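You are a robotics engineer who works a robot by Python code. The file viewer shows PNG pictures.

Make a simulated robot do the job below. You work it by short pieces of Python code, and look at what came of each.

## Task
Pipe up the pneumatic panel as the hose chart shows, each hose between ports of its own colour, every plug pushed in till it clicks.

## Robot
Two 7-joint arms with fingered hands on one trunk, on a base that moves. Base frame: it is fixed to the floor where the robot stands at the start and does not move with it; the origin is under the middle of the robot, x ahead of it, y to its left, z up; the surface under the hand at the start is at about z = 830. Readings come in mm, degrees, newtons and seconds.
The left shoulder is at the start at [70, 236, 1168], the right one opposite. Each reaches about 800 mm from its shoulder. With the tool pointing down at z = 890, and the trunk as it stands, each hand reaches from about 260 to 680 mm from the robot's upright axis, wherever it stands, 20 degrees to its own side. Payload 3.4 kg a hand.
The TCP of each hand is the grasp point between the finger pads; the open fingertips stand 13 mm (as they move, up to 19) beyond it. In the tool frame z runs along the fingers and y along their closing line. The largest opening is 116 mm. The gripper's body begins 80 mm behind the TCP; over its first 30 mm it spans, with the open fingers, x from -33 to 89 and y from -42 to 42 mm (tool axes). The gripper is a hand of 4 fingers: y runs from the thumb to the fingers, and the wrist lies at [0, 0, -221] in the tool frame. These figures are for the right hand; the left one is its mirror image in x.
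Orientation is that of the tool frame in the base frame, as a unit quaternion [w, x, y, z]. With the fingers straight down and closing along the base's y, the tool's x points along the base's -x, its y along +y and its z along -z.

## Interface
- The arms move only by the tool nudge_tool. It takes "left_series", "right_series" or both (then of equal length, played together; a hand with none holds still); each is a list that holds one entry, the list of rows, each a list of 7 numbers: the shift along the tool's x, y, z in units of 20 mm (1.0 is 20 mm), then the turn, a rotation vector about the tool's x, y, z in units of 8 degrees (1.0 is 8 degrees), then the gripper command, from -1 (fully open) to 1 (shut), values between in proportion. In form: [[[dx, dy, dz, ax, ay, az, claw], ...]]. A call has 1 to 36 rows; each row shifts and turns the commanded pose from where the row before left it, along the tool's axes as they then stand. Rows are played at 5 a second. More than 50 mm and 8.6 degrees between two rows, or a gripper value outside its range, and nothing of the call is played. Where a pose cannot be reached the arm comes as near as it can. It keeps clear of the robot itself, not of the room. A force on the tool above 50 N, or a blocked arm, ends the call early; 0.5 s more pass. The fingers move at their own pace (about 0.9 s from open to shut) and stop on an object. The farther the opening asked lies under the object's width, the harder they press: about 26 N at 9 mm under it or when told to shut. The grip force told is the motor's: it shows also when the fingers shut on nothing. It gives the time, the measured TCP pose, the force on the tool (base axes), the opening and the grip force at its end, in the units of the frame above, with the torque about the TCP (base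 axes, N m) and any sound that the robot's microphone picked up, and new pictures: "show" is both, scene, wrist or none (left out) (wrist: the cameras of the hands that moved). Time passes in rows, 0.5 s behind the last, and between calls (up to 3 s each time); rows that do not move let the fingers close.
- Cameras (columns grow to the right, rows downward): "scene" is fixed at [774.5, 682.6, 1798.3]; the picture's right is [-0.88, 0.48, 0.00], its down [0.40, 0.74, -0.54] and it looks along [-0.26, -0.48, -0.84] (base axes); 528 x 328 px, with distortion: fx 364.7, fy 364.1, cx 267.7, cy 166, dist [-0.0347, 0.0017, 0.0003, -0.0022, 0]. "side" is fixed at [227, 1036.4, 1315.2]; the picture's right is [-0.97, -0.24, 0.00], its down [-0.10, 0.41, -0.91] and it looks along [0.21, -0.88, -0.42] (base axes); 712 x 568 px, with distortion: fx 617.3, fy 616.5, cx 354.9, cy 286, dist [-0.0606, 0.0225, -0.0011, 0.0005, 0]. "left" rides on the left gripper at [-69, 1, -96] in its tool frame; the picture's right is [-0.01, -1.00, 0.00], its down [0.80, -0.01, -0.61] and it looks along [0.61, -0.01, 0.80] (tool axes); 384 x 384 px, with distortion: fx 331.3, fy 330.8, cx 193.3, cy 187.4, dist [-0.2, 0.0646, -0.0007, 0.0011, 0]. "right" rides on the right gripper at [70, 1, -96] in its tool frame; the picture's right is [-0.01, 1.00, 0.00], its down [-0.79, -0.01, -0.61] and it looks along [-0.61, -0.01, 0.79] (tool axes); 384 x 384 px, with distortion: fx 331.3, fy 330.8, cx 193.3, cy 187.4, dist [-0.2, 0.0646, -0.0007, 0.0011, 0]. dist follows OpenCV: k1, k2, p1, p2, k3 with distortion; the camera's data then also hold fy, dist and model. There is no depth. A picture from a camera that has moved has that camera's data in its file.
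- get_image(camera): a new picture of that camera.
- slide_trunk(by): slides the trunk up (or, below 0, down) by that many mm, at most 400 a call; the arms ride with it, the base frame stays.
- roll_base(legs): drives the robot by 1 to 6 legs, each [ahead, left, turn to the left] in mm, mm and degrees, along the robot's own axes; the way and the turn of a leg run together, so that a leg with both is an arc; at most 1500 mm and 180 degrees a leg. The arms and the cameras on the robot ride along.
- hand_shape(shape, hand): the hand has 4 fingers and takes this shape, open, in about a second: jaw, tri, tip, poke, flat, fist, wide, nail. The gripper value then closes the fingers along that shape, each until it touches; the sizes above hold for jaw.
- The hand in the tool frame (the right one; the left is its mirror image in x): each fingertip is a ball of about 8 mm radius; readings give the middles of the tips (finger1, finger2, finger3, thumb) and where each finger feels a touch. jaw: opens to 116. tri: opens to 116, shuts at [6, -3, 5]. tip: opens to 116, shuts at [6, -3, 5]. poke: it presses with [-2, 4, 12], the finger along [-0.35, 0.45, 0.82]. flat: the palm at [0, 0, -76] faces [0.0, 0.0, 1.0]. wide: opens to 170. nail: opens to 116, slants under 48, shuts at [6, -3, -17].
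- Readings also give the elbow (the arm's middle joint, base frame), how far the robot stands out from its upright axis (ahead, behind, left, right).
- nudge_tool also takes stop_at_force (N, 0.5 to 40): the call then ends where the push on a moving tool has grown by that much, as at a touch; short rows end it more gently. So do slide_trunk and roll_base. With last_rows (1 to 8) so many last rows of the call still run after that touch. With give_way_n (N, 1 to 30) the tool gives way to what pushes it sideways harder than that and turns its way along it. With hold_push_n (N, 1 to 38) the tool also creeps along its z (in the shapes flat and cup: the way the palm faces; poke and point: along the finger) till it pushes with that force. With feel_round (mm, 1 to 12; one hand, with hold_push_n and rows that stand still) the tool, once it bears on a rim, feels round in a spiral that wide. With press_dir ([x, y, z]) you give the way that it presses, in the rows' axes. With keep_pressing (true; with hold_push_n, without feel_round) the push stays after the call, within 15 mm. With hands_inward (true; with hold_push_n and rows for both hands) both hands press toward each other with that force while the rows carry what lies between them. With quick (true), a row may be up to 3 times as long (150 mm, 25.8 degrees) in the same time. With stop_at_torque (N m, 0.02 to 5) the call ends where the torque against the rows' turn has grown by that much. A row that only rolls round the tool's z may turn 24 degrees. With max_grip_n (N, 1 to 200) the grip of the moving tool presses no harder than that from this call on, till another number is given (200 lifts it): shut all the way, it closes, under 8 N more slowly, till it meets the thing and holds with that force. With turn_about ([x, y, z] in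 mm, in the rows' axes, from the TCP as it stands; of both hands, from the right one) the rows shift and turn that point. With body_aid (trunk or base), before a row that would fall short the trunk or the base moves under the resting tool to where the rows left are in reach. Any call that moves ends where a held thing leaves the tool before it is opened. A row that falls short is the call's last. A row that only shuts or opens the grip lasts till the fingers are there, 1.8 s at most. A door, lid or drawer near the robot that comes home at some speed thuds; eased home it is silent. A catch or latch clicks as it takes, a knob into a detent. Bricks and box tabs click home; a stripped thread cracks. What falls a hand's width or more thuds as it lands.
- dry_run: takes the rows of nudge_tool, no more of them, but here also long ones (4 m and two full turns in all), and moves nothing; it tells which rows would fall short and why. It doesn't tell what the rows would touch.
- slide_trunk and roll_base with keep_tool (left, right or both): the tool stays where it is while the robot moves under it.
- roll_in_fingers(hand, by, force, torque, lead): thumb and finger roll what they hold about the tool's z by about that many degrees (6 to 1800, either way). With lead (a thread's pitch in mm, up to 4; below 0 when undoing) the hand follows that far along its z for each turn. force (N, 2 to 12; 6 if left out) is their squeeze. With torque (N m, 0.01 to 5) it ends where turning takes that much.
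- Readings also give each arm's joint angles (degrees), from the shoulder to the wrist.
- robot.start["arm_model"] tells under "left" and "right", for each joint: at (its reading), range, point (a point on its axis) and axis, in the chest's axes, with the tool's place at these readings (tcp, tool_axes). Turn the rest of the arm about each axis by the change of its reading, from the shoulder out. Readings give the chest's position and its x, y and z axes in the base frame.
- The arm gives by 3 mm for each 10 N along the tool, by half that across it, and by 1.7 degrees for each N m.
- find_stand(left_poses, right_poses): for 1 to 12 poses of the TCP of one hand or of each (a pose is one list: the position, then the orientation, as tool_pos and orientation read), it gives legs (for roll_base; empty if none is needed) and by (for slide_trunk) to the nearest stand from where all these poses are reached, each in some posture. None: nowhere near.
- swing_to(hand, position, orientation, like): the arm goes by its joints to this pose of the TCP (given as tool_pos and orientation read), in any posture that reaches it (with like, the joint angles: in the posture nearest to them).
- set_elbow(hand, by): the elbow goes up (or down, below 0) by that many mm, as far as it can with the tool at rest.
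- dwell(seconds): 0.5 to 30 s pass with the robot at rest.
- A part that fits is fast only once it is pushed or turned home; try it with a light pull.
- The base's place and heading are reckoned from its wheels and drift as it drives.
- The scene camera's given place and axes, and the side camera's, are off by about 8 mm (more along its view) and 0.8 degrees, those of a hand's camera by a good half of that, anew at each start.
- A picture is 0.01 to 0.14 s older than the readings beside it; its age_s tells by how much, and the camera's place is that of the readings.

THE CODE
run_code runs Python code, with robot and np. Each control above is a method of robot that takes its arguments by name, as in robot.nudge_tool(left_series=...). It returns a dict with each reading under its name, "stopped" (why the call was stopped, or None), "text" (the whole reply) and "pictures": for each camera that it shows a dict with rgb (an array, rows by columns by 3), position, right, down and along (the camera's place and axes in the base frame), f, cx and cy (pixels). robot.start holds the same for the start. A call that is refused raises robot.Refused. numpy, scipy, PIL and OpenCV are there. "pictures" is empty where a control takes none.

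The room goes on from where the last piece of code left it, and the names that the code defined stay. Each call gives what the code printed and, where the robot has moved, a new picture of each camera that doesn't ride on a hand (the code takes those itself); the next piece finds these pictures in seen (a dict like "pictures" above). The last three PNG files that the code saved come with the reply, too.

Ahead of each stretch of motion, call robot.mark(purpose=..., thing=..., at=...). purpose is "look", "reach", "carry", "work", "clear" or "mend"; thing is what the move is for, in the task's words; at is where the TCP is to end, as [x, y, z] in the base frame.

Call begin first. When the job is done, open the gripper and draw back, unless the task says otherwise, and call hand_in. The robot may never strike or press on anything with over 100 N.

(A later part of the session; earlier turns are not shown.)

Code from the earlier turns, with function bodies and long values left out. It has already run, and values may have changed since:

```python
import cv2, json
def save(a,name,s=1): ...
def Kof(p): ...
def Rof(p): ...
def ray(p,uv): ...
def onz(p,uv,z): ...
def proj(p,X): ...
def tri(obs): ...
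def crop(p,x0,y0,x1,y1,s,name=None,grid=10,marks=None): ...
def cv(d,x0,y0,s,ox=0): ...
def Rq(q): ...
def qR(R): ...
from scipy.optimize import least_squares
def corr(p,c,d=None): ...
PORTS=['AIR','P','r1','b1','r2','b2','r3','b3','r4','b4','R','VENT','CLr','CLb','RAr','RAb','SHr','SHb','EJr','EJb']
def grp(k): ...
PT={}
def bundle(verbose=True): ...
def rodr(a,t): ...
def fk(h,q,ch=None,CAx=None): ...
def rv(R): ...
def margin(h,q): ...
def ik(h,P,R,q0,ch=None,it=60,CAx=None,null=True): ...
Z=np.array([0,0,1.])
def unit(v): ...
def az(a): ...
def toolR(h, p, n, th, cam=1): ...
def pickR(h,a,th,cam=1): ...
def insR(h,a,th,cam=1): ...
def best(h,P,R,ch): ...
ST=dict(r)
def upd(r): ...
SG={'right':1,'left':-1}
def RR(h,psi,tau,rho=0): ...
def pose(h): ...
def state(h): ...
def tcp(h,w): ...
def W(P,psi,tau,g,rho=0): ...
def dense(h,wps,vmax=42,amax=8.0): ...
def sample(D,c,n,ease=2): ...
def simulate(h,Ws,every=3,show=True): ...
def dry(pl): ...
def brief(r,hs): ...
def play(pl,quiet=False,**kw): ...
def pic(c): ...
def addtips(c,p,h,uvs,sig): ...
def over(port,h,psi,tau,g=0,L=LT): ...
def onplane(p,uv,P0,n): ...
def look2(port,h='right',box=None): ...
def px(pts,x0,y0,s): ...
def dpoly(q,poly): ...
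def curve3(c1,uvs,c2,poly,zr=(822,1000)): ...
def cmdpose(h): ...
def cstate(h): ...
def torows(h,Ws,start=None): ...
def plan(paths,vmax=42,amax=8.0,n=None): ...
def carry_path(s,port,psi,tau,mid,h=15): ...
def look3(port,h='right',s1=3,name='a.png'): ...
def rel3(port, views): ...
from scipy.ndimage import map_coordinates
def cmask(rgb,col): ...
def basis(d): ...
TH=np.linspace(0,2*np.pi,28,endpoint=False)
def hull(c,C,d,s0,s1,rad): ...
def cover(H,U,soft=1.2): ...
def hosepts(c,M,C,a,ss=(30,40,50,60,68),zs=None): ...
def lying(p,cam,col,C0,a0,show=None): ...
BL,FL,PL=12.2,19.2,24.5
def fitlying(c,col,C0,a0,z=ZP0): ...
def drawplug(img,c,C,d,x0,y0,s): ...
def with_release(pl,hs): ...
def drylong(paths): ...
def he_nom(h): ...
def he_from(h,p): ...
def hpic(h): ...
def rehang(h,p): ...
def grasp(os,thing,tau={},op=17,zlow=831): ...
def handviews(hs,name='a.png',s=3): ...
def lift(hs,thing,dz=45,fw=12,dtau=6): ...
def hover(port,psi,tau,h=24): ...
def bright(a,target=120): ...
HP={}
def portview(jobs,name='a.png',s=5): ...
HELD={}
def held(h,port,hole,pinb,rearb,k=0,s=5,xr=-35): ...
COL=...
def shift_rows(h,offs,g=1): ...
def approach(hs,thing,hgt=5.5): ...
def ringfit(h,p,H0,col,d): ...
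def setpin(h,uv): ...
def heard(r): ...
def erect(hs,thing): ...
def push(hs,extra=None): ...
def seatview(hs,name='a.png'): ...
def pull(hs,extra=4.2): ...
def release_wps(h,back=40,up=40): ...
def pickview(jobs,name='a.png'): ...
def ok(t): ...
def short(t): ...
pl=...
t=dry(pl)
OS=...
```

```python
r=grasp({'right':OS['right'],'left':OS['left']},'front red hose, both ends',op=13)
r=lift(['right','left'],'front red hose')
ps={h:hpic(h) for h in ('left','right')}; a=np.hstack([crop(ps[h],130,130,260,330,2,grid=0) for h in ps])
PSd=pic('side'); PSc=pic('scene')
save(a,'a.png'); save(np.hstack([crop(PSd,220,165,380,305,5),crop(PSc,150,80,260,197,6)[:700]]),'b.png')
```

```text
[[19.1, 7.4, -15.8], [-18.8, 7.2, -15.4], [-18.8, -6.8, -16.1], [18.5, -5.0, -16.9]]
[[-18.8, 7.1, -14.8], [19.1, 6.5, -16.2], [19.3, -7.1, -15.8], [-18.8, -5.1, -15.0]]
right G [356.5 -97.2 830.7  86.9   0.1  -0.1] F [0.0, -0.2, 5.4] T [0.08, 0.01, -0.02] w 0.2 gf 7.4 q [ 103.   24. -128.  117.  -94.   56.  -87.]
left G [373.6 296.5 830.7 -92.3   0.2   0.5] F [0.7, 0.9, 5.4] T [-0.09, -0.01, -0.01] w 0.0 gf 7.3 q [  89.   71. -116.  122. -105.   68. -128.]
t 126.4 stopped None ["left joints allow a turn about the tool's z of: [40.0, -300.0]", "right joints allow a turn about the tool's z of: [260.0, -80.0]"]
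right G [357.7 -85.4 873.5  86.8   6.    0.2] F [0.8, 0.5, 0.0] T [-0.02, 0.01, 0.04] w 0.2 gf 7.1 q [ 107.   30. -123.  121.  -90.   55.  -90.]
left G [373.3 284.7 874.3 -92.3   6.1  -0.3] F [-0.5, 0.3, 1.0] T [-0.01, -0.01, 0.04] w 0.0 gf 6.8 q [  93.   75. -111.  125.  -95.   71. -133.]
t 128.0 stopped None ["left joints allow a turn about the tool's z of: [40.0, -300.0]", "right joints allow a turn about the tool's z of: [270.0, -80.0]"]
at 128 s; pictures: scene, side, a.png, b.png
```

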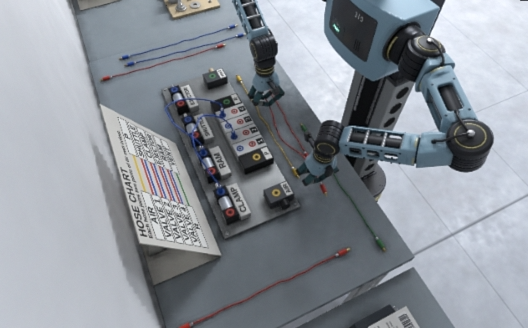

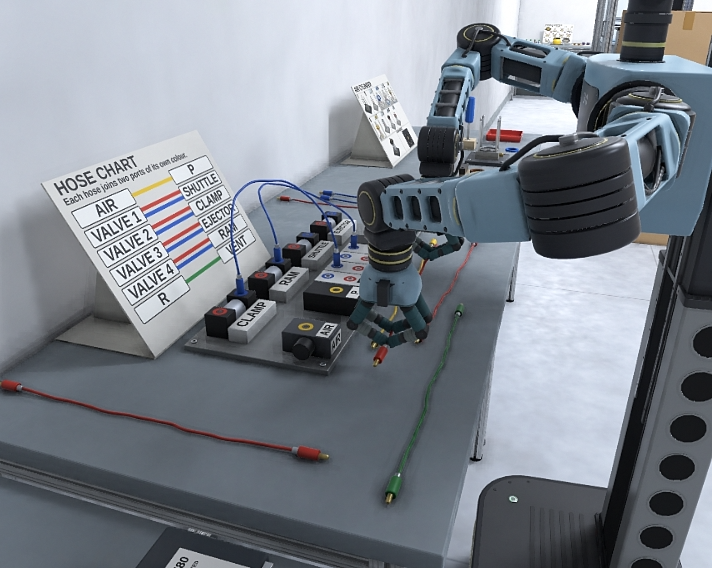

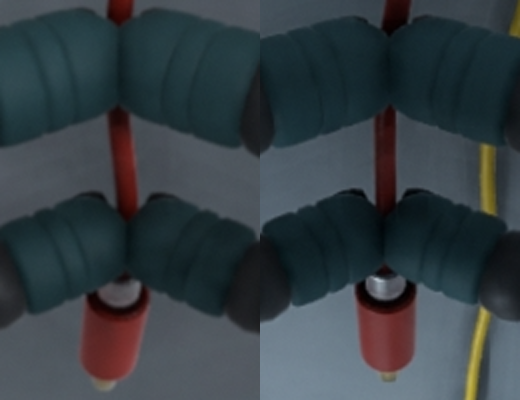

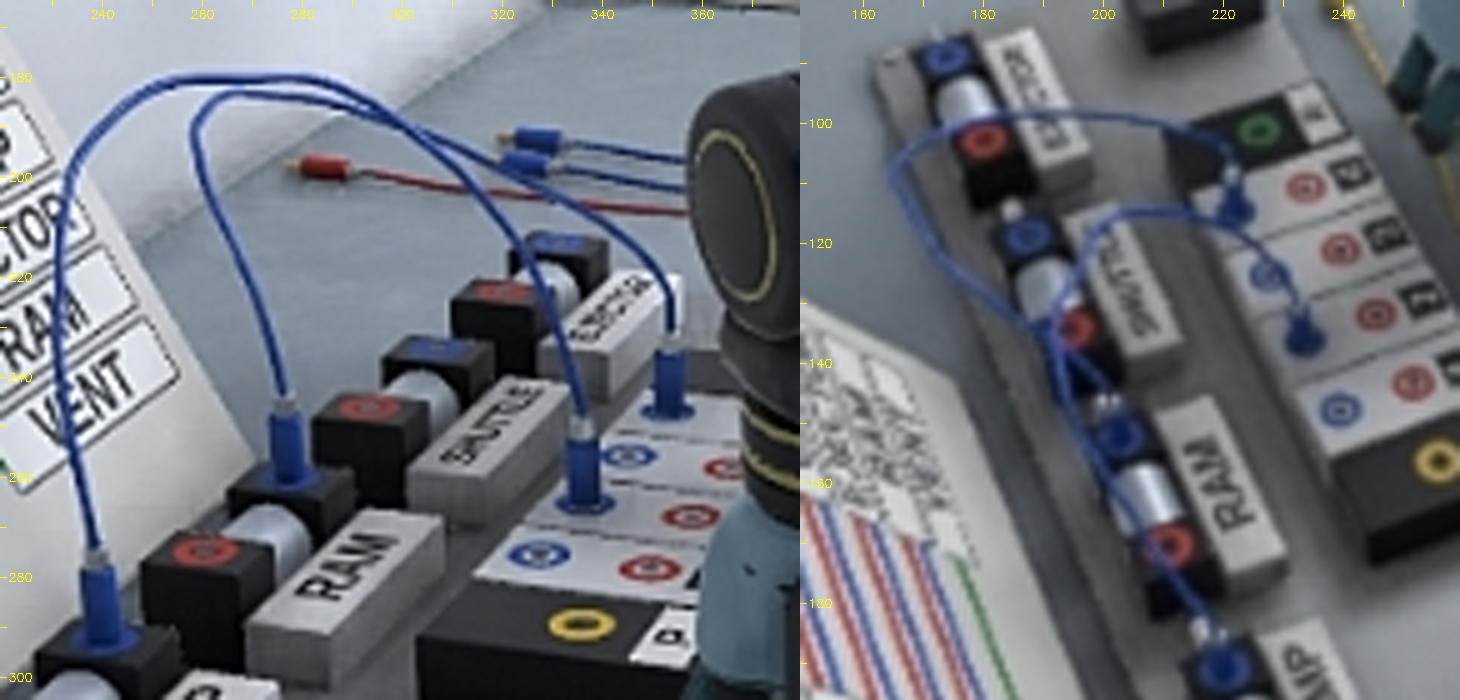

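```python
cS=corr(PSc,'scene'); cD=corr(PSd,'side')
def sp(pts): return px([(x-800,y) for x,y in pts],150,80,6)
a1=curve3(cS,sp([(1228,150),(1160,122),(1080,113),(1000,118),(930,135),(897,170),(915,225),(960,280),(1030,325),(1090,380)]),cD,px([(672,320),(655,270),(590,205),(500,160),(400,125),(320,100),(240,92),(200,120),(200,180),(250,290),(280,385)],220,165,5),(880,1080)); print(a1)
a2=curve3(cS,sp([(1280,270),(1230,225),(1160,210),(1100,230),(1060,300),(1060,390),(1110,490),(1170,580)]),cD,px([(582,410),(555,310),(510,225),(430,145),(350,95),(260,77),(170,82),(100,130),(65,200),(60,350),(92,535)],220,165,5),(880,1080)); print(a2)
```

```text
[[ 519.4  -75.1  925.5    0. ]
 [ 533.  -144.5  888.5    0. ]
 [ 584.2 -111.3  952.5    0. ]
 [ 623.8 -118.5  962.     0. ]
 [ 661.2 -113.3  973.5    0.1]
 [ 685.   -89.3  983.5    0. ]
 [ 690.1  -47.6  988.     0. ]
 [ 682.2  -13.1  979.     0. ]
 [ 663.    27.6  978.5    0. ]
 [ 642.    28.4  922.5    0. ]]
[[ 531.5   15.1  929.5    0. ]
 [ 552.4    9.7  970.5    0.2]
 [ 585.8    9.7 1000.     0. ]
 [ 619.9   25.7 1021.     0. ]
 [ 653.3   63.3 1031.     0. ]
 [ 670.7  100.9 1020.     0. ]
 [ 668.1  139.1  989.5    0.1]
 [ 657.   165.1  942.     0. ]]
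at 128 s; pictures: none, as the robot has not moved
```

```python
eL=hover('r1',-55,66); eR=hover('SHr',6,66)
pl=plan({'left':[W([400,215,950],-82,28,0),W([475,90,1010],-62,58,0),eL],'right':[W([425,-75,975],52,32,0),W([580,-50,1045],14,58,0),W(eR[:3]+[-5,0,45],6,65,0),eR]},vmax=36)
t=dry(pl); print(len(pl['left']),short(t),round(simulate('left',pl['left'],show=False)),round(simulate('right',pl['right'],show=False)))
print('A-A distance',np.linalg.norm(pl['left'][:,:3]-pl['right'][:,:3],axis=1).round())
if ok(t):
    robot.mark(purpose='carry',thing='red hose to valve 1 and SHUTTLE',at=tcp('right',eR)[0].tolist())
    r=play(pl); portview({'left':'r1','right':'SHr'})
    save(np.hstack([HP['left']['rgb'],HP['right']['rgb']]),'b.png')
```

```text
17 ['every row is in reach'] 20 3
A-A distance [363. 349. 334. 317. 300. 281. 262. 244. 225. 209. 195. 186. 181. 186. 187. 183. 181.]
left G [501.4  46.2 938.3 -55.   66.    0. ] F [0.5, 0.3, 0.8] T [-0.01, -0.02, 0.0] w 0.0 gf 7.5 q [  70.   55.  -91.  117. -137.   16.  -59.]
right G [658.5 -42.  943.1   6.5  66.1   0.3] F [0.2, 0.0, -0.2] T [0.0, -0.01, 0.0] w 0.2 gf 6.7 q [  92.   20. -115.   87. -163.   54.   13.]
t 135.4 stopped None ["left joints allow a turn about the tool's z of: [140.0, -300.0]", "right joints allow a turn about the tool's z of: [160.0, -210.0]"]
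at 135 s; pictures: scene, side, a.png, b.png
```

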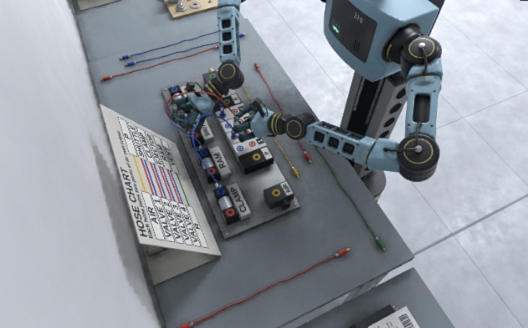

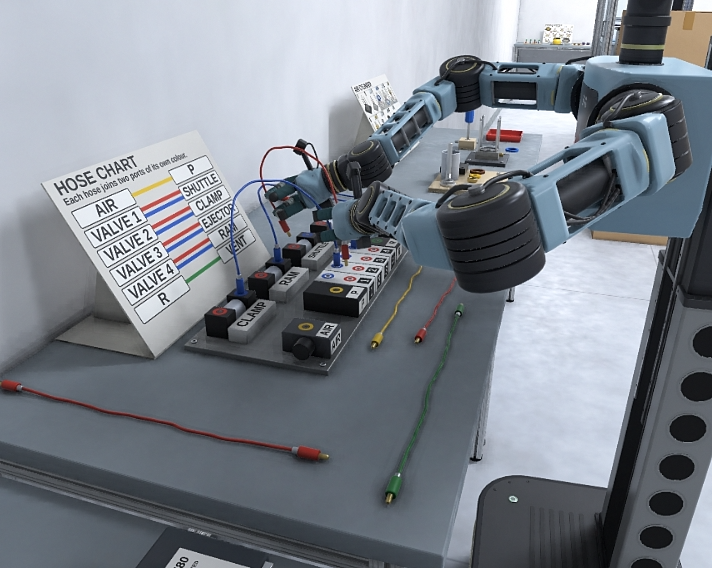

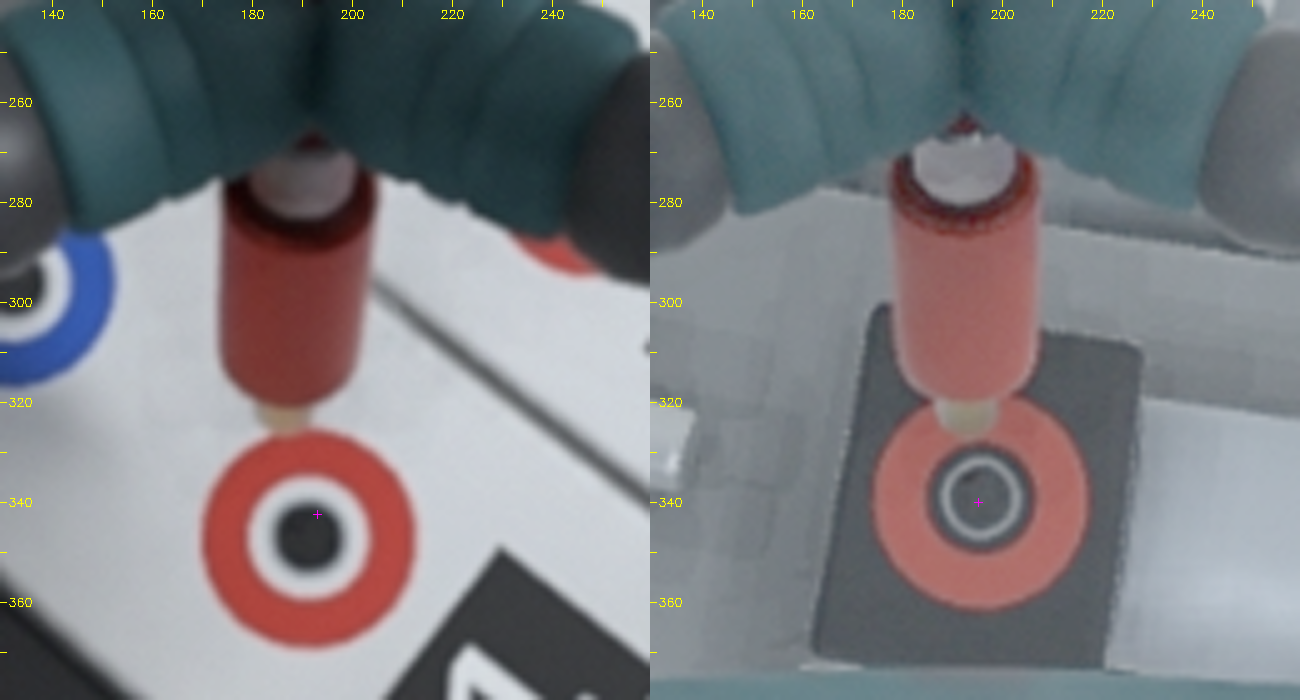

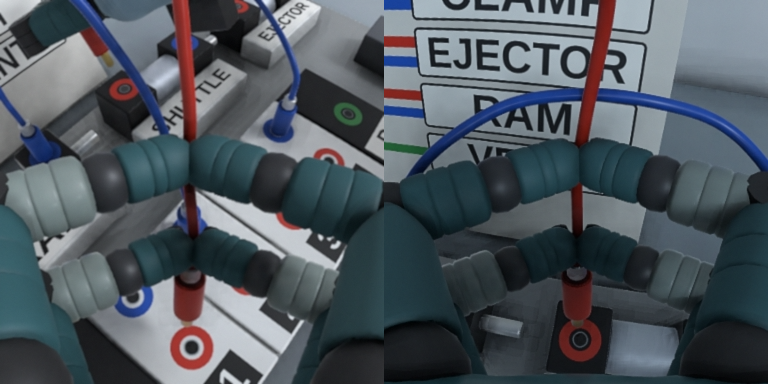

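```python
def insert(hs,thing):
    approach(hs,thing)
    good=all(HELD[h]['res']<0.13 and np.linalg.norm((pose(h)[0]+pose(h)[1]@HELD[h]['tip']-HELD[h]['H'])[:2])<3.5 for h in hs) and not ST['stopped']
    import shutil; shutil.copy('a.png','b.png')
    if good and erect(hs,thing):
        r=push(hs); n=sum(l.count('snap') for l in heard(r)); seatview(hs); return n==len(hs)
    seatview(hs); print('NOT DONE'); return False
held('left','r1',(309,537),(283,435),(299,253),0); held('right','SHr',(981,496),(968,437),(964,236),1)
done=insert(['left','right'],'red hose plugs into valve 1 and SHUTTLE'); print(done)
if done: pull(['left','right'])
```

```text
left hole-map [-0.7  2.4  0. ] tip-hole [ 8.6 -7.7 25. ] tip [ 69.4   2.7 -15.3] rear [ 35.    1.3 -16.5] tilt 22
right hole-map [ 0.6 -0.3  0. ] tip-hole [ 6.8  1.9 26.1] tip [-69.5   0.4 -17.6] rear [-35.    0.2 -16.2] tilt 26
left G [493.5  54.9 917.4 -55.   66.    0. ] F [0.4, 0.1, 0.2] T [0.0, 0.0, 0.0] w 0.0 gf 7.4 q [  65.   56.  -89.  117. -142.   14.  -58.]
right G [651.5 -45.4 923.8   6.6  65.9   0.2] F [-0.1, 1.0, -0.5] T [-0.01, 0.0, 0.0] w 0.2 gf 7.2 q [  95.   18. -122.   87. -164.   53.   21.]
t 137.1 stopped None ["left joints allow a turn about the tool's z of: [140.0, -310.0]", "right joints allow a turn about the tool's z of: [150.0, -210.0]"]
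left tip-hole [ 1.  -0.2  4.1] res 0.03
right tip-hole [-0.3 -0.3  6.8] res 0.04
erect {'left': [0.0, -0.4, 4.5], 'right': [0.4, -0.6, 7.5]} None []
push {'left': [2.9, -0.3, 19.1], 'right': [2.1, -1.6, 19.2]} None ['heard: snap, snap']
left J over port [-2.8  0.5 29.8]
right J over port [-0.8  0.3 29.7]
True
pull {'left': [-0.3, 0.1, 1.4], 'right': [-0.3, -0.7, -1.8]} []
left J over port [-0.8 -0.1 33.1]
right J over port [-1.6  0.6 35. ]
at 142 s; pictures: scene, side, b.png, a.png
```

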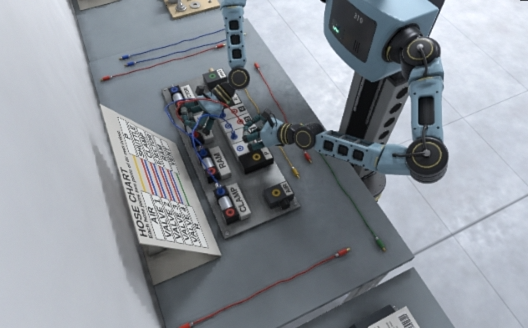

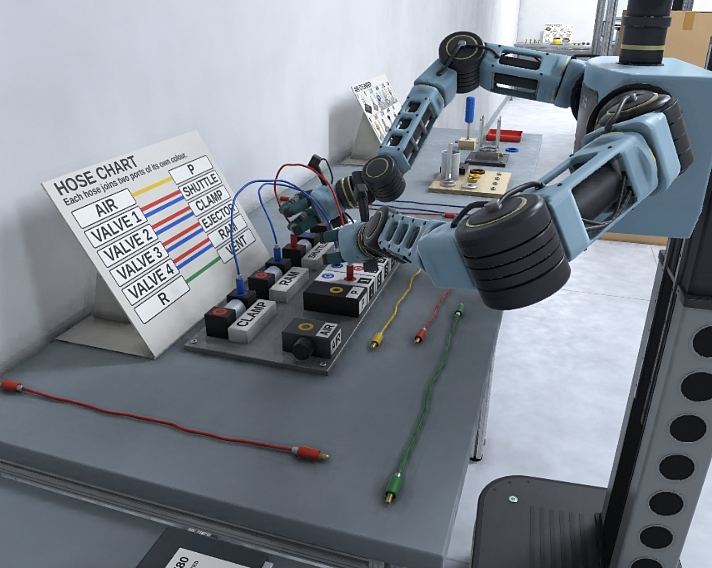

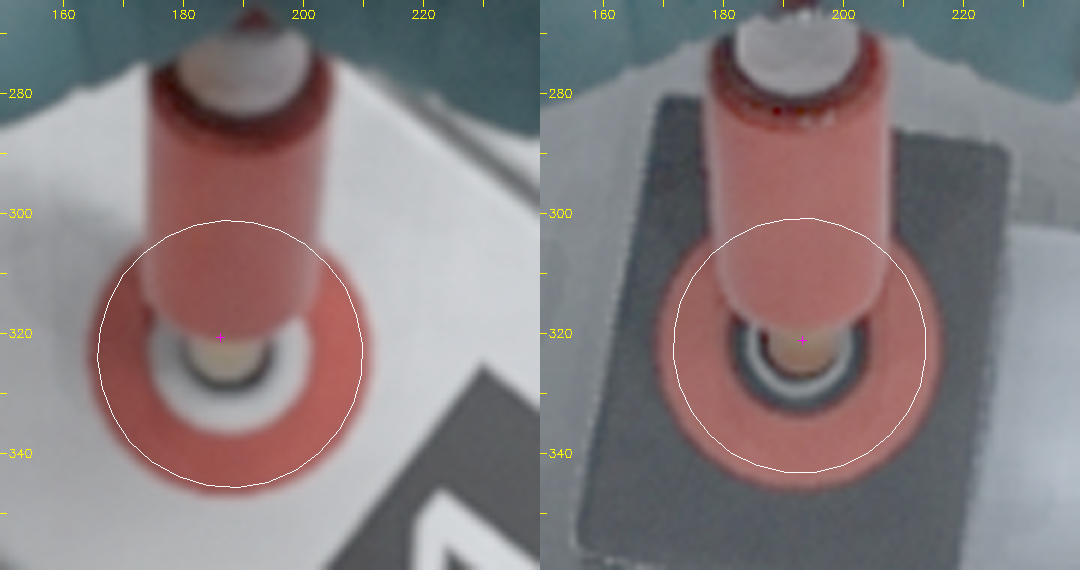

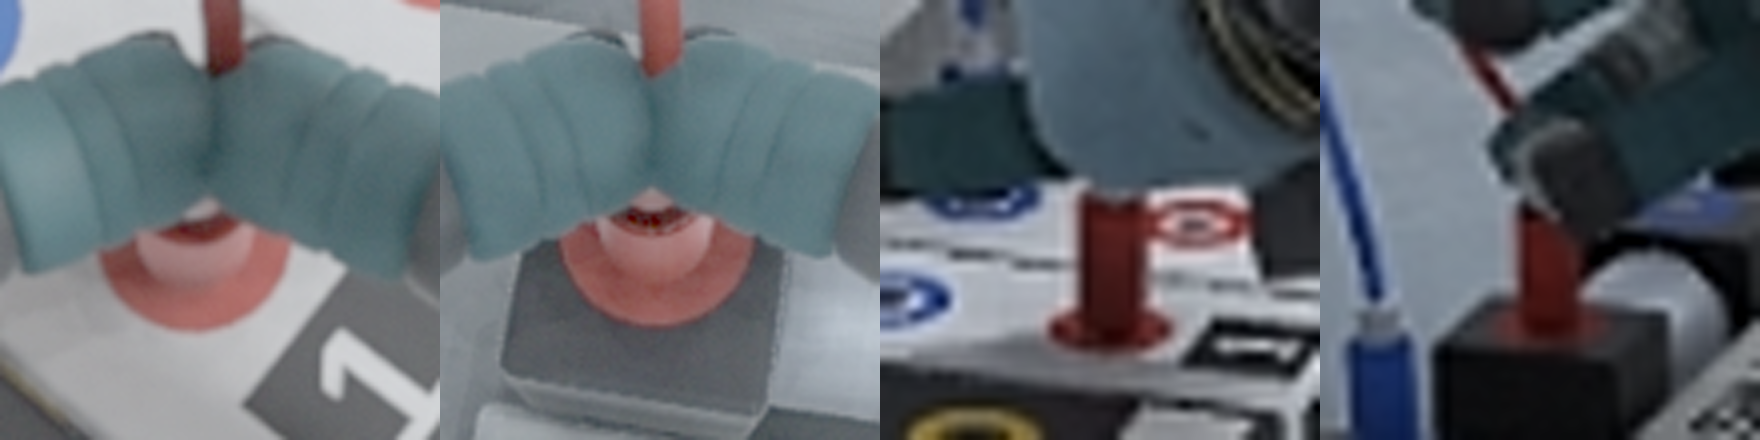

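```python
def pull_more(hs,lim=-2.0):
    need=[h for h in hs if ST[h+'_ft_force'][2]>lim]
    if need:
        r=upd(robot.nudge_tool(**{h+'_series':[shift_rows(h,[Z*min(4,(ST[h+'_ft_force'][2]+3.5)*0.7)])] for h in need})); print('pull',{h:r[h+'_ft_force'] for h in need},heard(r))
def pull(hs,extra=5.2):
    rows={}
    for h in hs:
        Pc,R=cmdpose(h); d=pose(h)[0][2]-Pc[2]+extra+0.3*max(0,ST[h+'_ft_force'][2]-14); rows[h+'_series']=[shift_rows(h,np.outer([.6,1],(d-1)*Z))]
    r=upd(robot.nudge_tool(**rows)); print('pull',{h:r[h+'_ft_force'] for h in hs},heard(r)); pull_more(hs,-1.0)
    for h in hs: P,R=pose(h); print(h,'J over port',(P+R@HELD[h]['J']-HELD[h]['H']))
pull_more(['left','right'],-1.0)
pl=plan({'right':release_wps('right',35,55)+[W([500,-120,1040],4,48,22),W([340,-400,950],-4,12,16),W([288,-477,870],-6,0,14)],
         'left':release_wps('left')+[W([390,60,1000],-60,76,24),W([350,-5,990],-62,82,26)]},vmax=42)
t=dry(pl); print(len(pl['left']),short(t),round(simulate('left',pl['left'],show=False)),round(simulate('right',pl['right'],show=False)))
if ok(t):
    robot.mark(purpose='reach',thing='second blue hose on the right',at=tcp('right',pl['right'][-1])[0].tolist())
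    r=play(with_release(pl,['left','right']))
    OS=pickview({'right':('b',PT['B3_N'],174)}); save(HP['right']['rgb'],'b.png')
```

```text
pull {'left': [-0.5, 0.3, -7.0]} []
18 ['left hand would fall short: row 15 (row 15: joint 4 at its end (1 is at the shoulder); short by 15.0 mm and 1.0 degrees; another posture of the arm reaches the last pose; with body_aid the robot looks'] -10 1
at 143 s; pictures: scene, side
```

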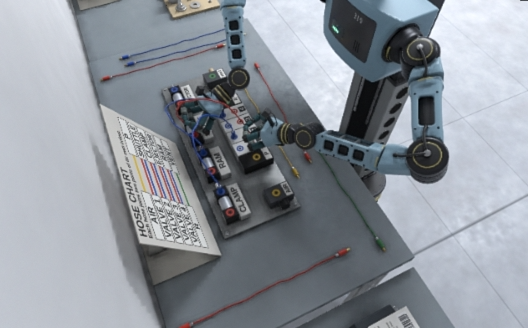

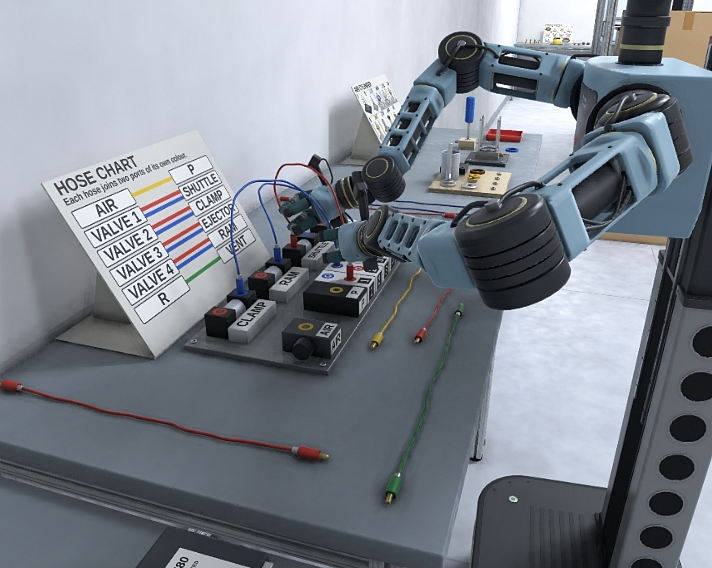

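```python
pl=plan({'right':release_wps('right',35,55)+[W([500,-130,1040],2,46,22),W([340,-400,950],-4,12,16),W([288,-477,870],-6,0,14)],
         'left':release_wps('left')+[W([420,60,985],-70,76,24),W([400,-30,980],-80,82,26)]},vmax=42)
t=dry(pl); print(len(pl['left']),short(t),round(simulate('left',pl['left'],show=False)),round(simulate('right',pl['right'],show=False)))
if ok(t):
    robot.mark(purpose='reach',thing='second blue hose on the right',at=tcp('right',pl['right'][-1])[0].tolist())
    r=play(with_release(pl,['left','right']))
    OS=pickview({'right':('b',PT['B3_N'],174)}); save(np.hstack([HP['right']['rgb'],pic('left')['rgb']]),'b.png')
```

```text
18 ['every row is in reach'] 13 1
right G [ 287.2 -475.8  870.4   -6.2    0.2   -0.1] F [0.5, -0.1, 0.4] T [0.01, 0.04, 0.02] w 14.4 gf 0.1 q [ 112.  112. -124.  118. -103.   83.  -74.]
left G [400.1 -31.2 980.2 -80.   81.5  -0.2] F [0.8, 0.8, -0.7] T [0.01, -0.03, 0.02] w 24.9 gf 0.1 q [  53.   52.  -76.  122.  -53.   14. -156.]
t 149.1 stopped None ["left joints allow a turn about the tool's z of: [30.0, -360.0]", "right joints allow a turn about the tool's z of: [250.0, -90.0]"]
right C [ 261.3 -474.2  828.9] 174.2 A [ 289.1 -477.   828.5] -6.8
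at 149 s; pictures: scene, side, a.png, b.png
```

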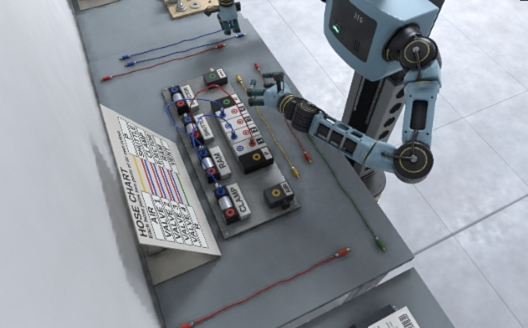

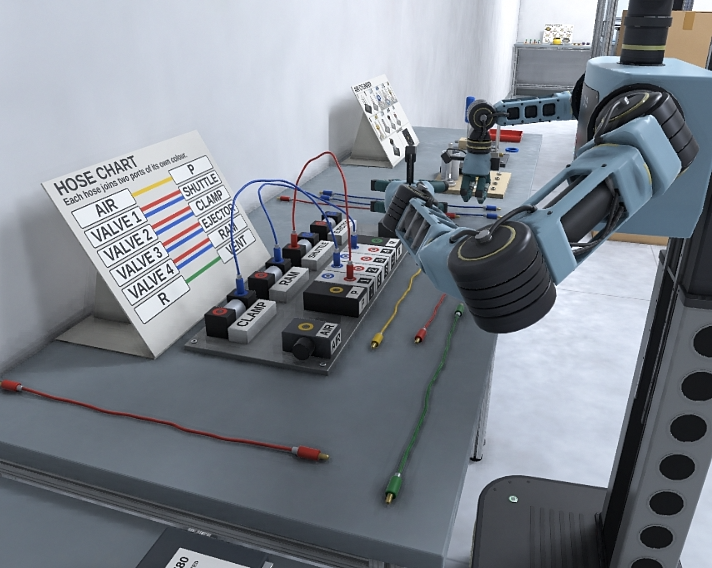

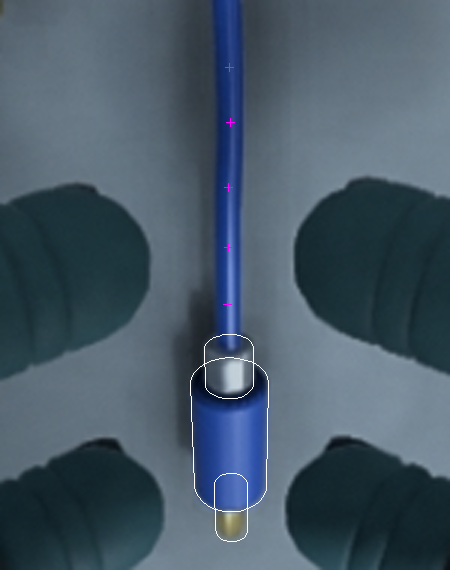

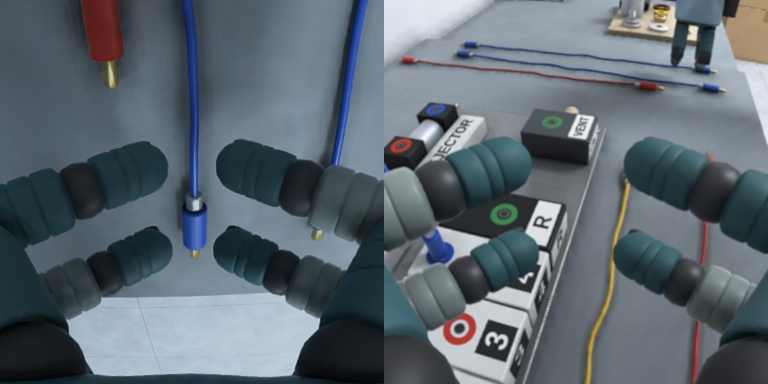

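```python
r=grasp({'right':OS['right']},'second blue hose on the right',op=14)
s=cstate('right')
def liftpath(s,psiE=62,tauE=58,E=(371,-254,1250)):
    return [W(s[:3]+[2,0,25],s[3],s[4],0),W([345,s[1],1060],s[3]+8,24,0),W([385,s[1]+25,1215],25,46,0),W([380,-360,1250],(25+psiE)/2,tauE-4,0),W(E,psiE,tauE,0)]
for psiE,tauE in [(62,58),(75,58),(50,58)]:
    wp=liftpath(s,psiE,tauE); pl=plan({'right':wp},vmax=34)
    print(psiE,len(pl['right']),short(dry(pl)),round(simulate('right',pl['right'],show=False)))
    pl=plan({'right':wp+[W([520,-240,1080],60,64,0),W([620,-150,970],58,66,0),hover('SHb',58,66,0)]},n=36); print('   to port',short(dry(pl)),round(simulate('right',pl['right'],show=psiE==62,every=4)))
handviews(['right'],s=2);
```

```text
[[19.1, 7.3, -17.3], [-19.2, 7.1, -16.6], [-19.3, -6.1, -16.3], [19.7, -6.3, -17.2]]
right G [ 290.1 -478.   829.5   -6.7    0.1   -0.2] F [0.3, -0.6, 5.0] T [0.01, -0.01, 0.03] w 0.0 gf 7.8 q [ 102.  106. -123.  114. -103.   71.  -72.]
t 152.0 stopped None ['right_touch: [-, [-19.2, 3.1, -10.3], -, -]', "right joints allow a turn about the tool's z of: [240.0, -100.0]"]
62 21 ['every row is in reach'] 22
0 [ 290. -478.  844.   -7.    0.   -0.    0.] [  93.  105. -114.  115. -100.   71.  -72.] 0.0 [  22. -507. 1149.]
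4 [ 318. -478.  968.   -4.   10.    0.    0.] [ 86. 111. -85. 121. -91.  80. -76.] 0.0 [  -4. -502. 1170.]
8 [ 353. -478. 1087.    4.   28.    0.    0.] [ 87. 113. -66. 120. -81.  81. -85.] 0.0 [ -13. -499. 1178.]
12 [ 383. -460. 1200.   21.   43.    0.    0.] [  89.  105.  -52.  108.  -67.   83. -101.] 0.0 [  19. -507. 1181.]
16 [ 381. -369. 1250.   42.   53.    0.    0.] [  90.  100.  -46.  110.  -52.   80. -109.] 0.0 [  43. -510. 1183.]
20 [ 377. -251. 1243.   62.   59.    0.    0.] [  88.   91.  -47.  119.  -43.   71. -114.] 0.0 [  84. -511. 1182.]
24 [ 464. -245. 1143.   61.   63.    0.    0.] [  75.   87.  -58.  114.  -47.   54. -130.] 0.0 [ 111. -508. 1167.]
28 [ 552. -225. 1048.   59.   65.    0.    0.] [  64.   70.  -61.   99.  -53.   45. -140.] 0.0 [ 179. -486. 1125.]
32 [ 621. -148.  968.   58.   66.    0.    0.] [  58.   48.  -60.   83.  -66.   39. -141.] 0.0 [ 248. -422. 1068.]
35 [ 636. -102.  920.   58.   66.    0.    0.] [  53.   37.  -58.   75.  -72.   36. -143.] 0.0 [ 265. -382. 1037.]
   to port ['every row is in reach'] 22
75 21 ['every row is in reach'] 22
   to port ['every row is in reach'] 22
50 21 ['every row is in reach'] 20
   to port ['every row is in reach'] 20
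at 153 s; pictures: scene, side, a.png
```

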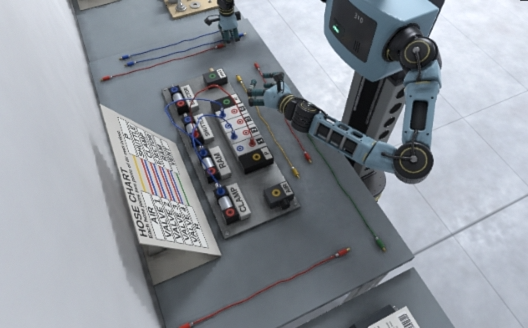

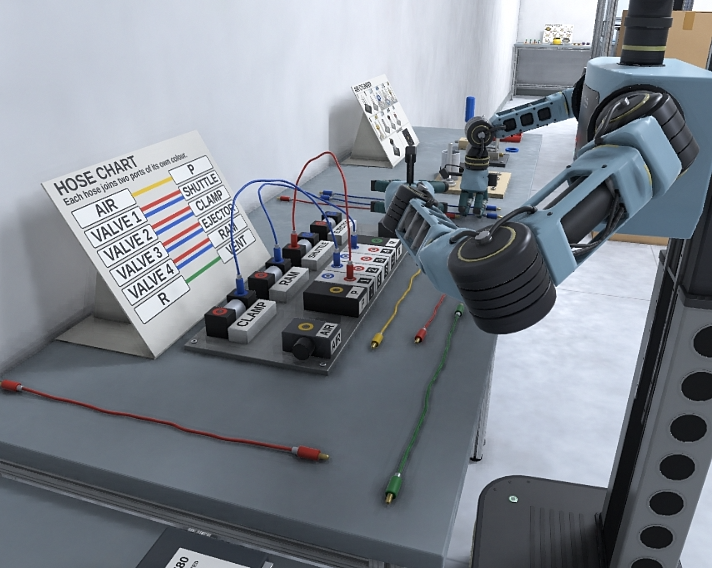

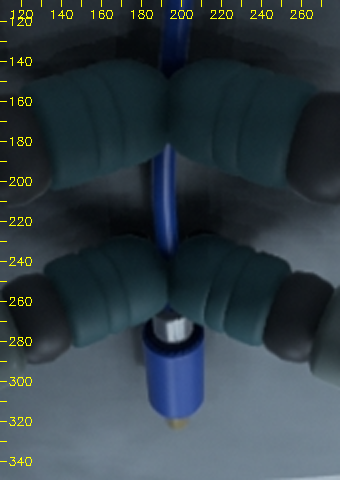

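```python
pl=plan({'right':liftpath(s,66,58,(371,-258,1250))},vmax=30)
robot.mark(purpose='carry',thing='blue hose',at=tcp('right',pl['right'][-1])[0].tolist())
r=play(pl)
def hangview():
    global PSd,PSc
    HP['left']=hpic('left'); PSd=pic('side'); PSc=pic('scene')
    save(np.hstack([crop(HP['left'],96,0,296,350,2),crop(PSc,190,20,290,120,7),crop(PSd,360,100,460,240,5)]),'a.png')
hangview(); save(pic('right')['rgb'],'b.png')
```

```text
right G [ 371.7 -260.2 1252.3   65.9   58.4    0.3] F [0.1, 0.4, 0.5] T [-0.02, -0.02, -0.01] w 0.0 gf 7.6 q [ 125.   90.  -83.  115.  -40.   76. -117.]
t 157.9 stopped None ["right joints allow a turn about the tool's z of: [290.0, -50.0]"]
at 159 s; pictures: scene, side, a.png, b.png
```

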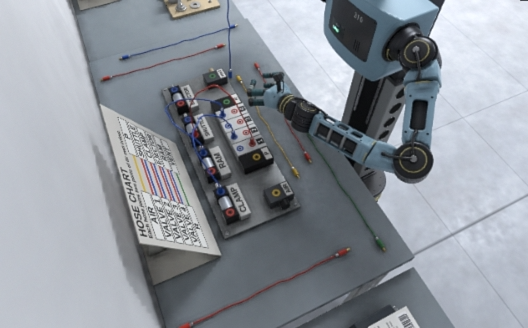

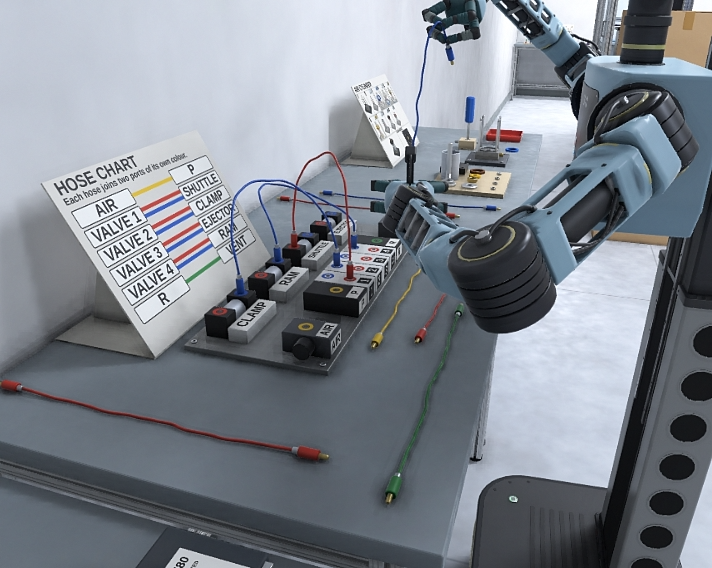

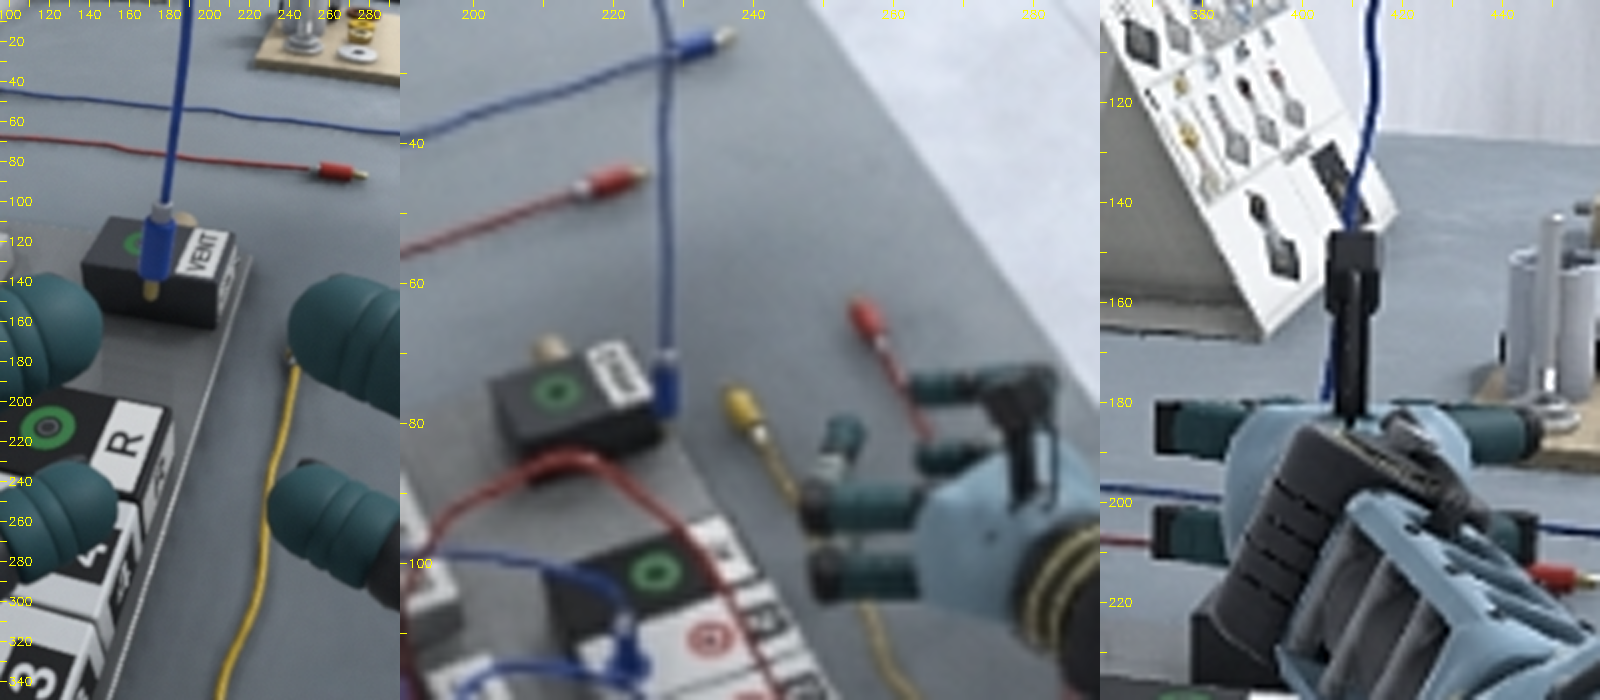

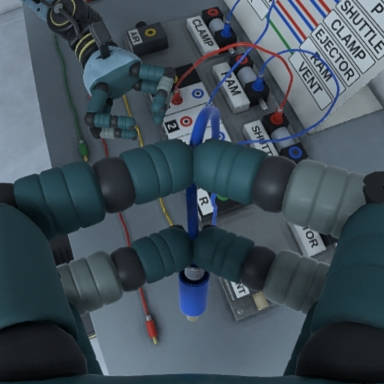

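```python
def hangview(box=(140,20,220,160),sbox=(210,45,250,90)):
    global PSd,PSc
    HP['left']=hpic('left'); PSc=pic('scene')
    a=crop(HP['left'],*box,5); b=crop(PSc,*sbox,15); n=max(len(a),len(b)); save(np.hstack([np.pad(x,((0,n-len(x)),(0,0),(0,0))) for x in (a,b)]),'a.png')
hangview()
```

```text
at 161 s; pictures: a.png
```

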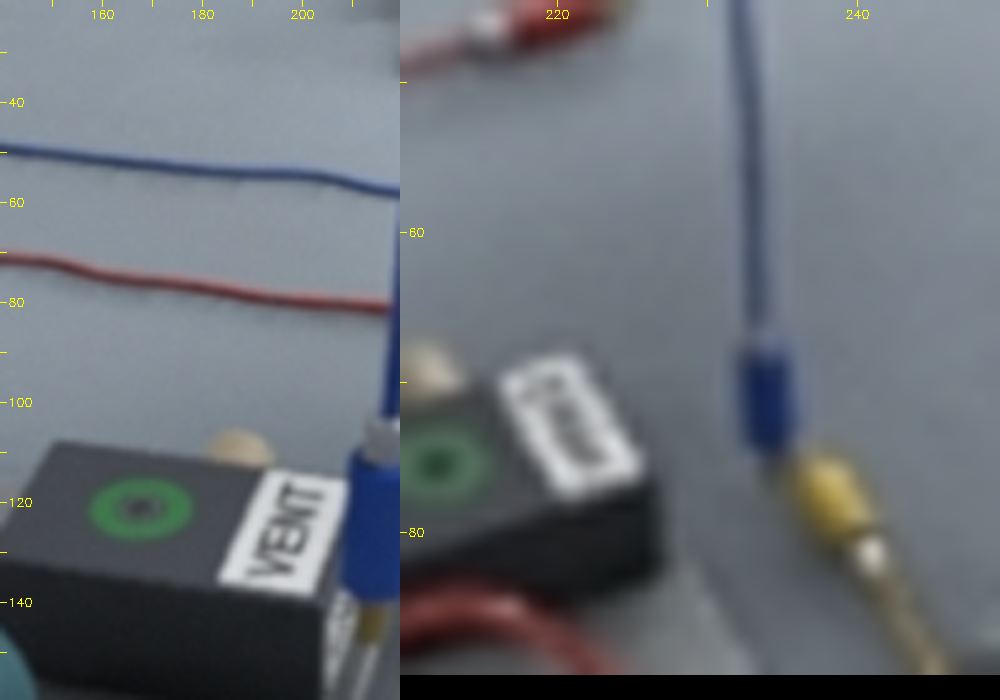

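```python
from scipy import ndimage as ndi
def blob(p,col,box,k=3):
    x0,y0,x1,y1=box; M=cmask(p['rgb'],col)[y0:y1,x0:x1]; m=ndi.binary_opening(M>.5,np.ones((k,k))); L,n=ndi.label(m)
    if n==0: return None
    i=1+np.argmax(ndi.sum(m,L,range(1,n+1))); v,u=ndi.center_of_mass(L==i); return np.array([u+x0,v+y0])
for i in range(12):
    r=robot.get_image(camera='left'); p=r['pictures']['left']; print(r['taken'],r['text'][:40].replace('\n',' '),blob(p,'b',(110,60,290,200),11))
```

```text
taken [215.8 125.3]
 taken [215.9 125.3]
 taken [215.8 125.3]
 taken [215.8 125.3]
 taken [215.9 125.3]
 taken [215.8 125.3]
 taken [215.9 125.3]
 taken [215.8 125.3]
 taken [215.8 125.3]
 taken [215.9 125.4]
 taken [215.6 125.6]
 taken [215.8 125.3]
at 161 s; pictures: none, as the robot has not moved
```

```python
robot.mark(purpose='look',thing='hanging blue plug',at=ST['left_tool_pos'])
def hangpos(col):
    p=hpic('left'); uv=blob(p,col,(100,40,290,230),11); ps=pic('scene'); c=corr(p,'left'); cs=corr(ps,'scene')
    dist=np.arange(120,330,1.); X=c['position']+np.outer(dist,ray(c,uv)); U=proj(cs,X); M=cv2.GaussianBlur(cmask(ps['rgb'],col),(0,0),1.6)
    w=map_coordinates(M,[U[:,1],U[:,0]],order=1); return uv,X[w.argmax()],w.max()
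print(*hangpos('b'))
for i in range(5):
    r=upd(robot.dwell(seconds=0.5 if i%2 else 0.8)); print(r['t'],*hangpos('b'))
```

```text
[215.8 125.3] [ 409.7 -207.8  910.2] 0.58033407
162.0 [218.1 125.5] [ 408.9 -210.2  906.6] 0.5455142
162.5 [219.7 125.2] [ 407.2 -205.6  910.4] 0.52726036
163.3 [221.4 125.3] [ 405.9 -208.1  908.7] 0.5570584
163.8 [222.3 125.2] [ 405.2 -209.9  907.6] 0.5517619
164.6 [223.3 124.8] [ 404.4 -211.8  906.8] 0.5785469
at 165 s; pictures: scene, side
```

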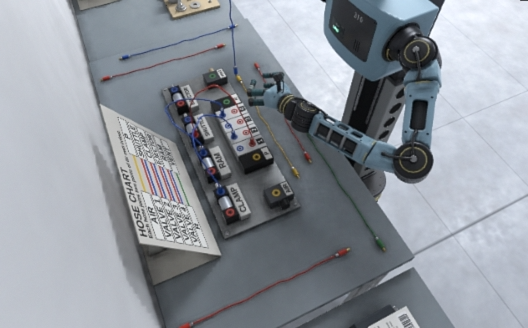

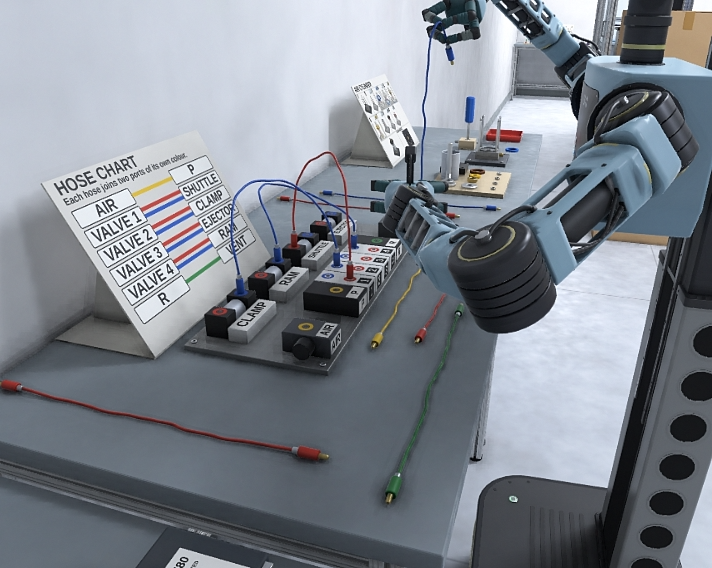

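```python
def fit3d(views,col,C0,d0=-Z,show=True,hl=60):
    dat=[]
    for cam,p,wt in views:
        c=corr(p,cam); M=cmask(p['rgb'],col); sc=c['f']/np.linalg.norm(C0-c['position']); uv=proj(c,[C0+d0*20,C0-d0*hl]); m=int(16*sc)+3
        u0,v0=np.maximum(uv.min(0).astype(int)-m,0); u1,v1=np.minimum(uv.max(0).astype(int)+m,M.shape[::-1])
        U=np.stack(np.meshgrid(np.arange(u0,u1),np.arange(v0,v1)),-1).reshape(-1,2).astype(float); mm=M[v0:v1,u0:u1].ravel()
        w=np.ones(len(U))
        if cam in('left','right'):
            a=p['rgb'][v0:v1,u0:u1].reshape(-1,3).astype(float); w=1.-((a[:,1]>a[:,0]*1.25)&(a[:,1]>a[:,2]*.85)&(mm<.3))
        dat.append((c,U,mm,w*wt,sc,cam,p,(u0,v0,u1,v1)))
    a,b=basis(d0)
    def f(x,k):
        C=x[:3]; d=unit(d0+a*x[3]/20+b*x[4]/20); out=[]
        for c,U,m,w,sc,*_ in dat:
            soft=max(k*sc,1.6); bo=cover(hull(c,C,d,-BL,BL,6.5),U,soft); fe=cover(hull(c,C,d,-FL,-BL,4),U,soft); ho=cover(hull(c,C,d,-hl-30,-FL,2),U,soft)
            out.append((np.maximum(bo,ho)*(1-fe)-m)*w)
        return np.concatenate(out)
    x=np.r_[C0,0,0]
    for k in (8,3,0): x=least_squares(f,x,args=(k,),max_nfev=25,loss='soft_l1',f_scale=.5).x
    C=x[:3]; d=unit(d0+a*x[3]/20+b*x[4]/20); ims=[]
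    for c,U,m,w,sc,cam,p,(u0,v0,u1,v1) in dat:
        s=max(1,int(520/(v1-v0))); im=crop(p,u0,v0,u1,v1,s,grid=0,marks=proj(c,[C-28*d,C-66*d])); drawplug(im,c,C,d,u0,v0,s); ims.append(np.pad(im,((0,max(0,530-len(im))),(0,4),(0,0)))[:530])
    if show: save(np.hstack(ims),'a.png')
    return C,d
def hangfit(h,col,C0,cams=('scene',)):
    C,d=fit3d([(h,hpic(h),1)]+[(c,pic(c),4) for c in cams],col,np.array(C0,float)); P,R=pose(h)
    print('plug',C,'dir',d.round(3).tolist(),'A in tool',(C-28*d-P)@R,'B in tool',(C-66*d-P)@R); return C,d
def handpose(h,d,psi):
    up=-d; tau=np.degrees(np.arctan2(up[2],up@az(psi))); 
    s=least_squares(lambda a:RR(h,psi,*a)[:,0]*SG[h]-up,[tau,0]).x; return s
C,d=hangfit('left','b',[404,-211,907]); tau,rho=handpose('left',d,-80); print(tau,rho)
```

```text
plug [ 404.5 -211.8  907.9] dir [-0.003, 0.206, -0.979] A in tool [ 35.2 -28.3 172.9] B in tool [ -2.7 -29.7 175. ]
78.26733966190787 1.92086407458413
at 165 s; pictures: a.png
```

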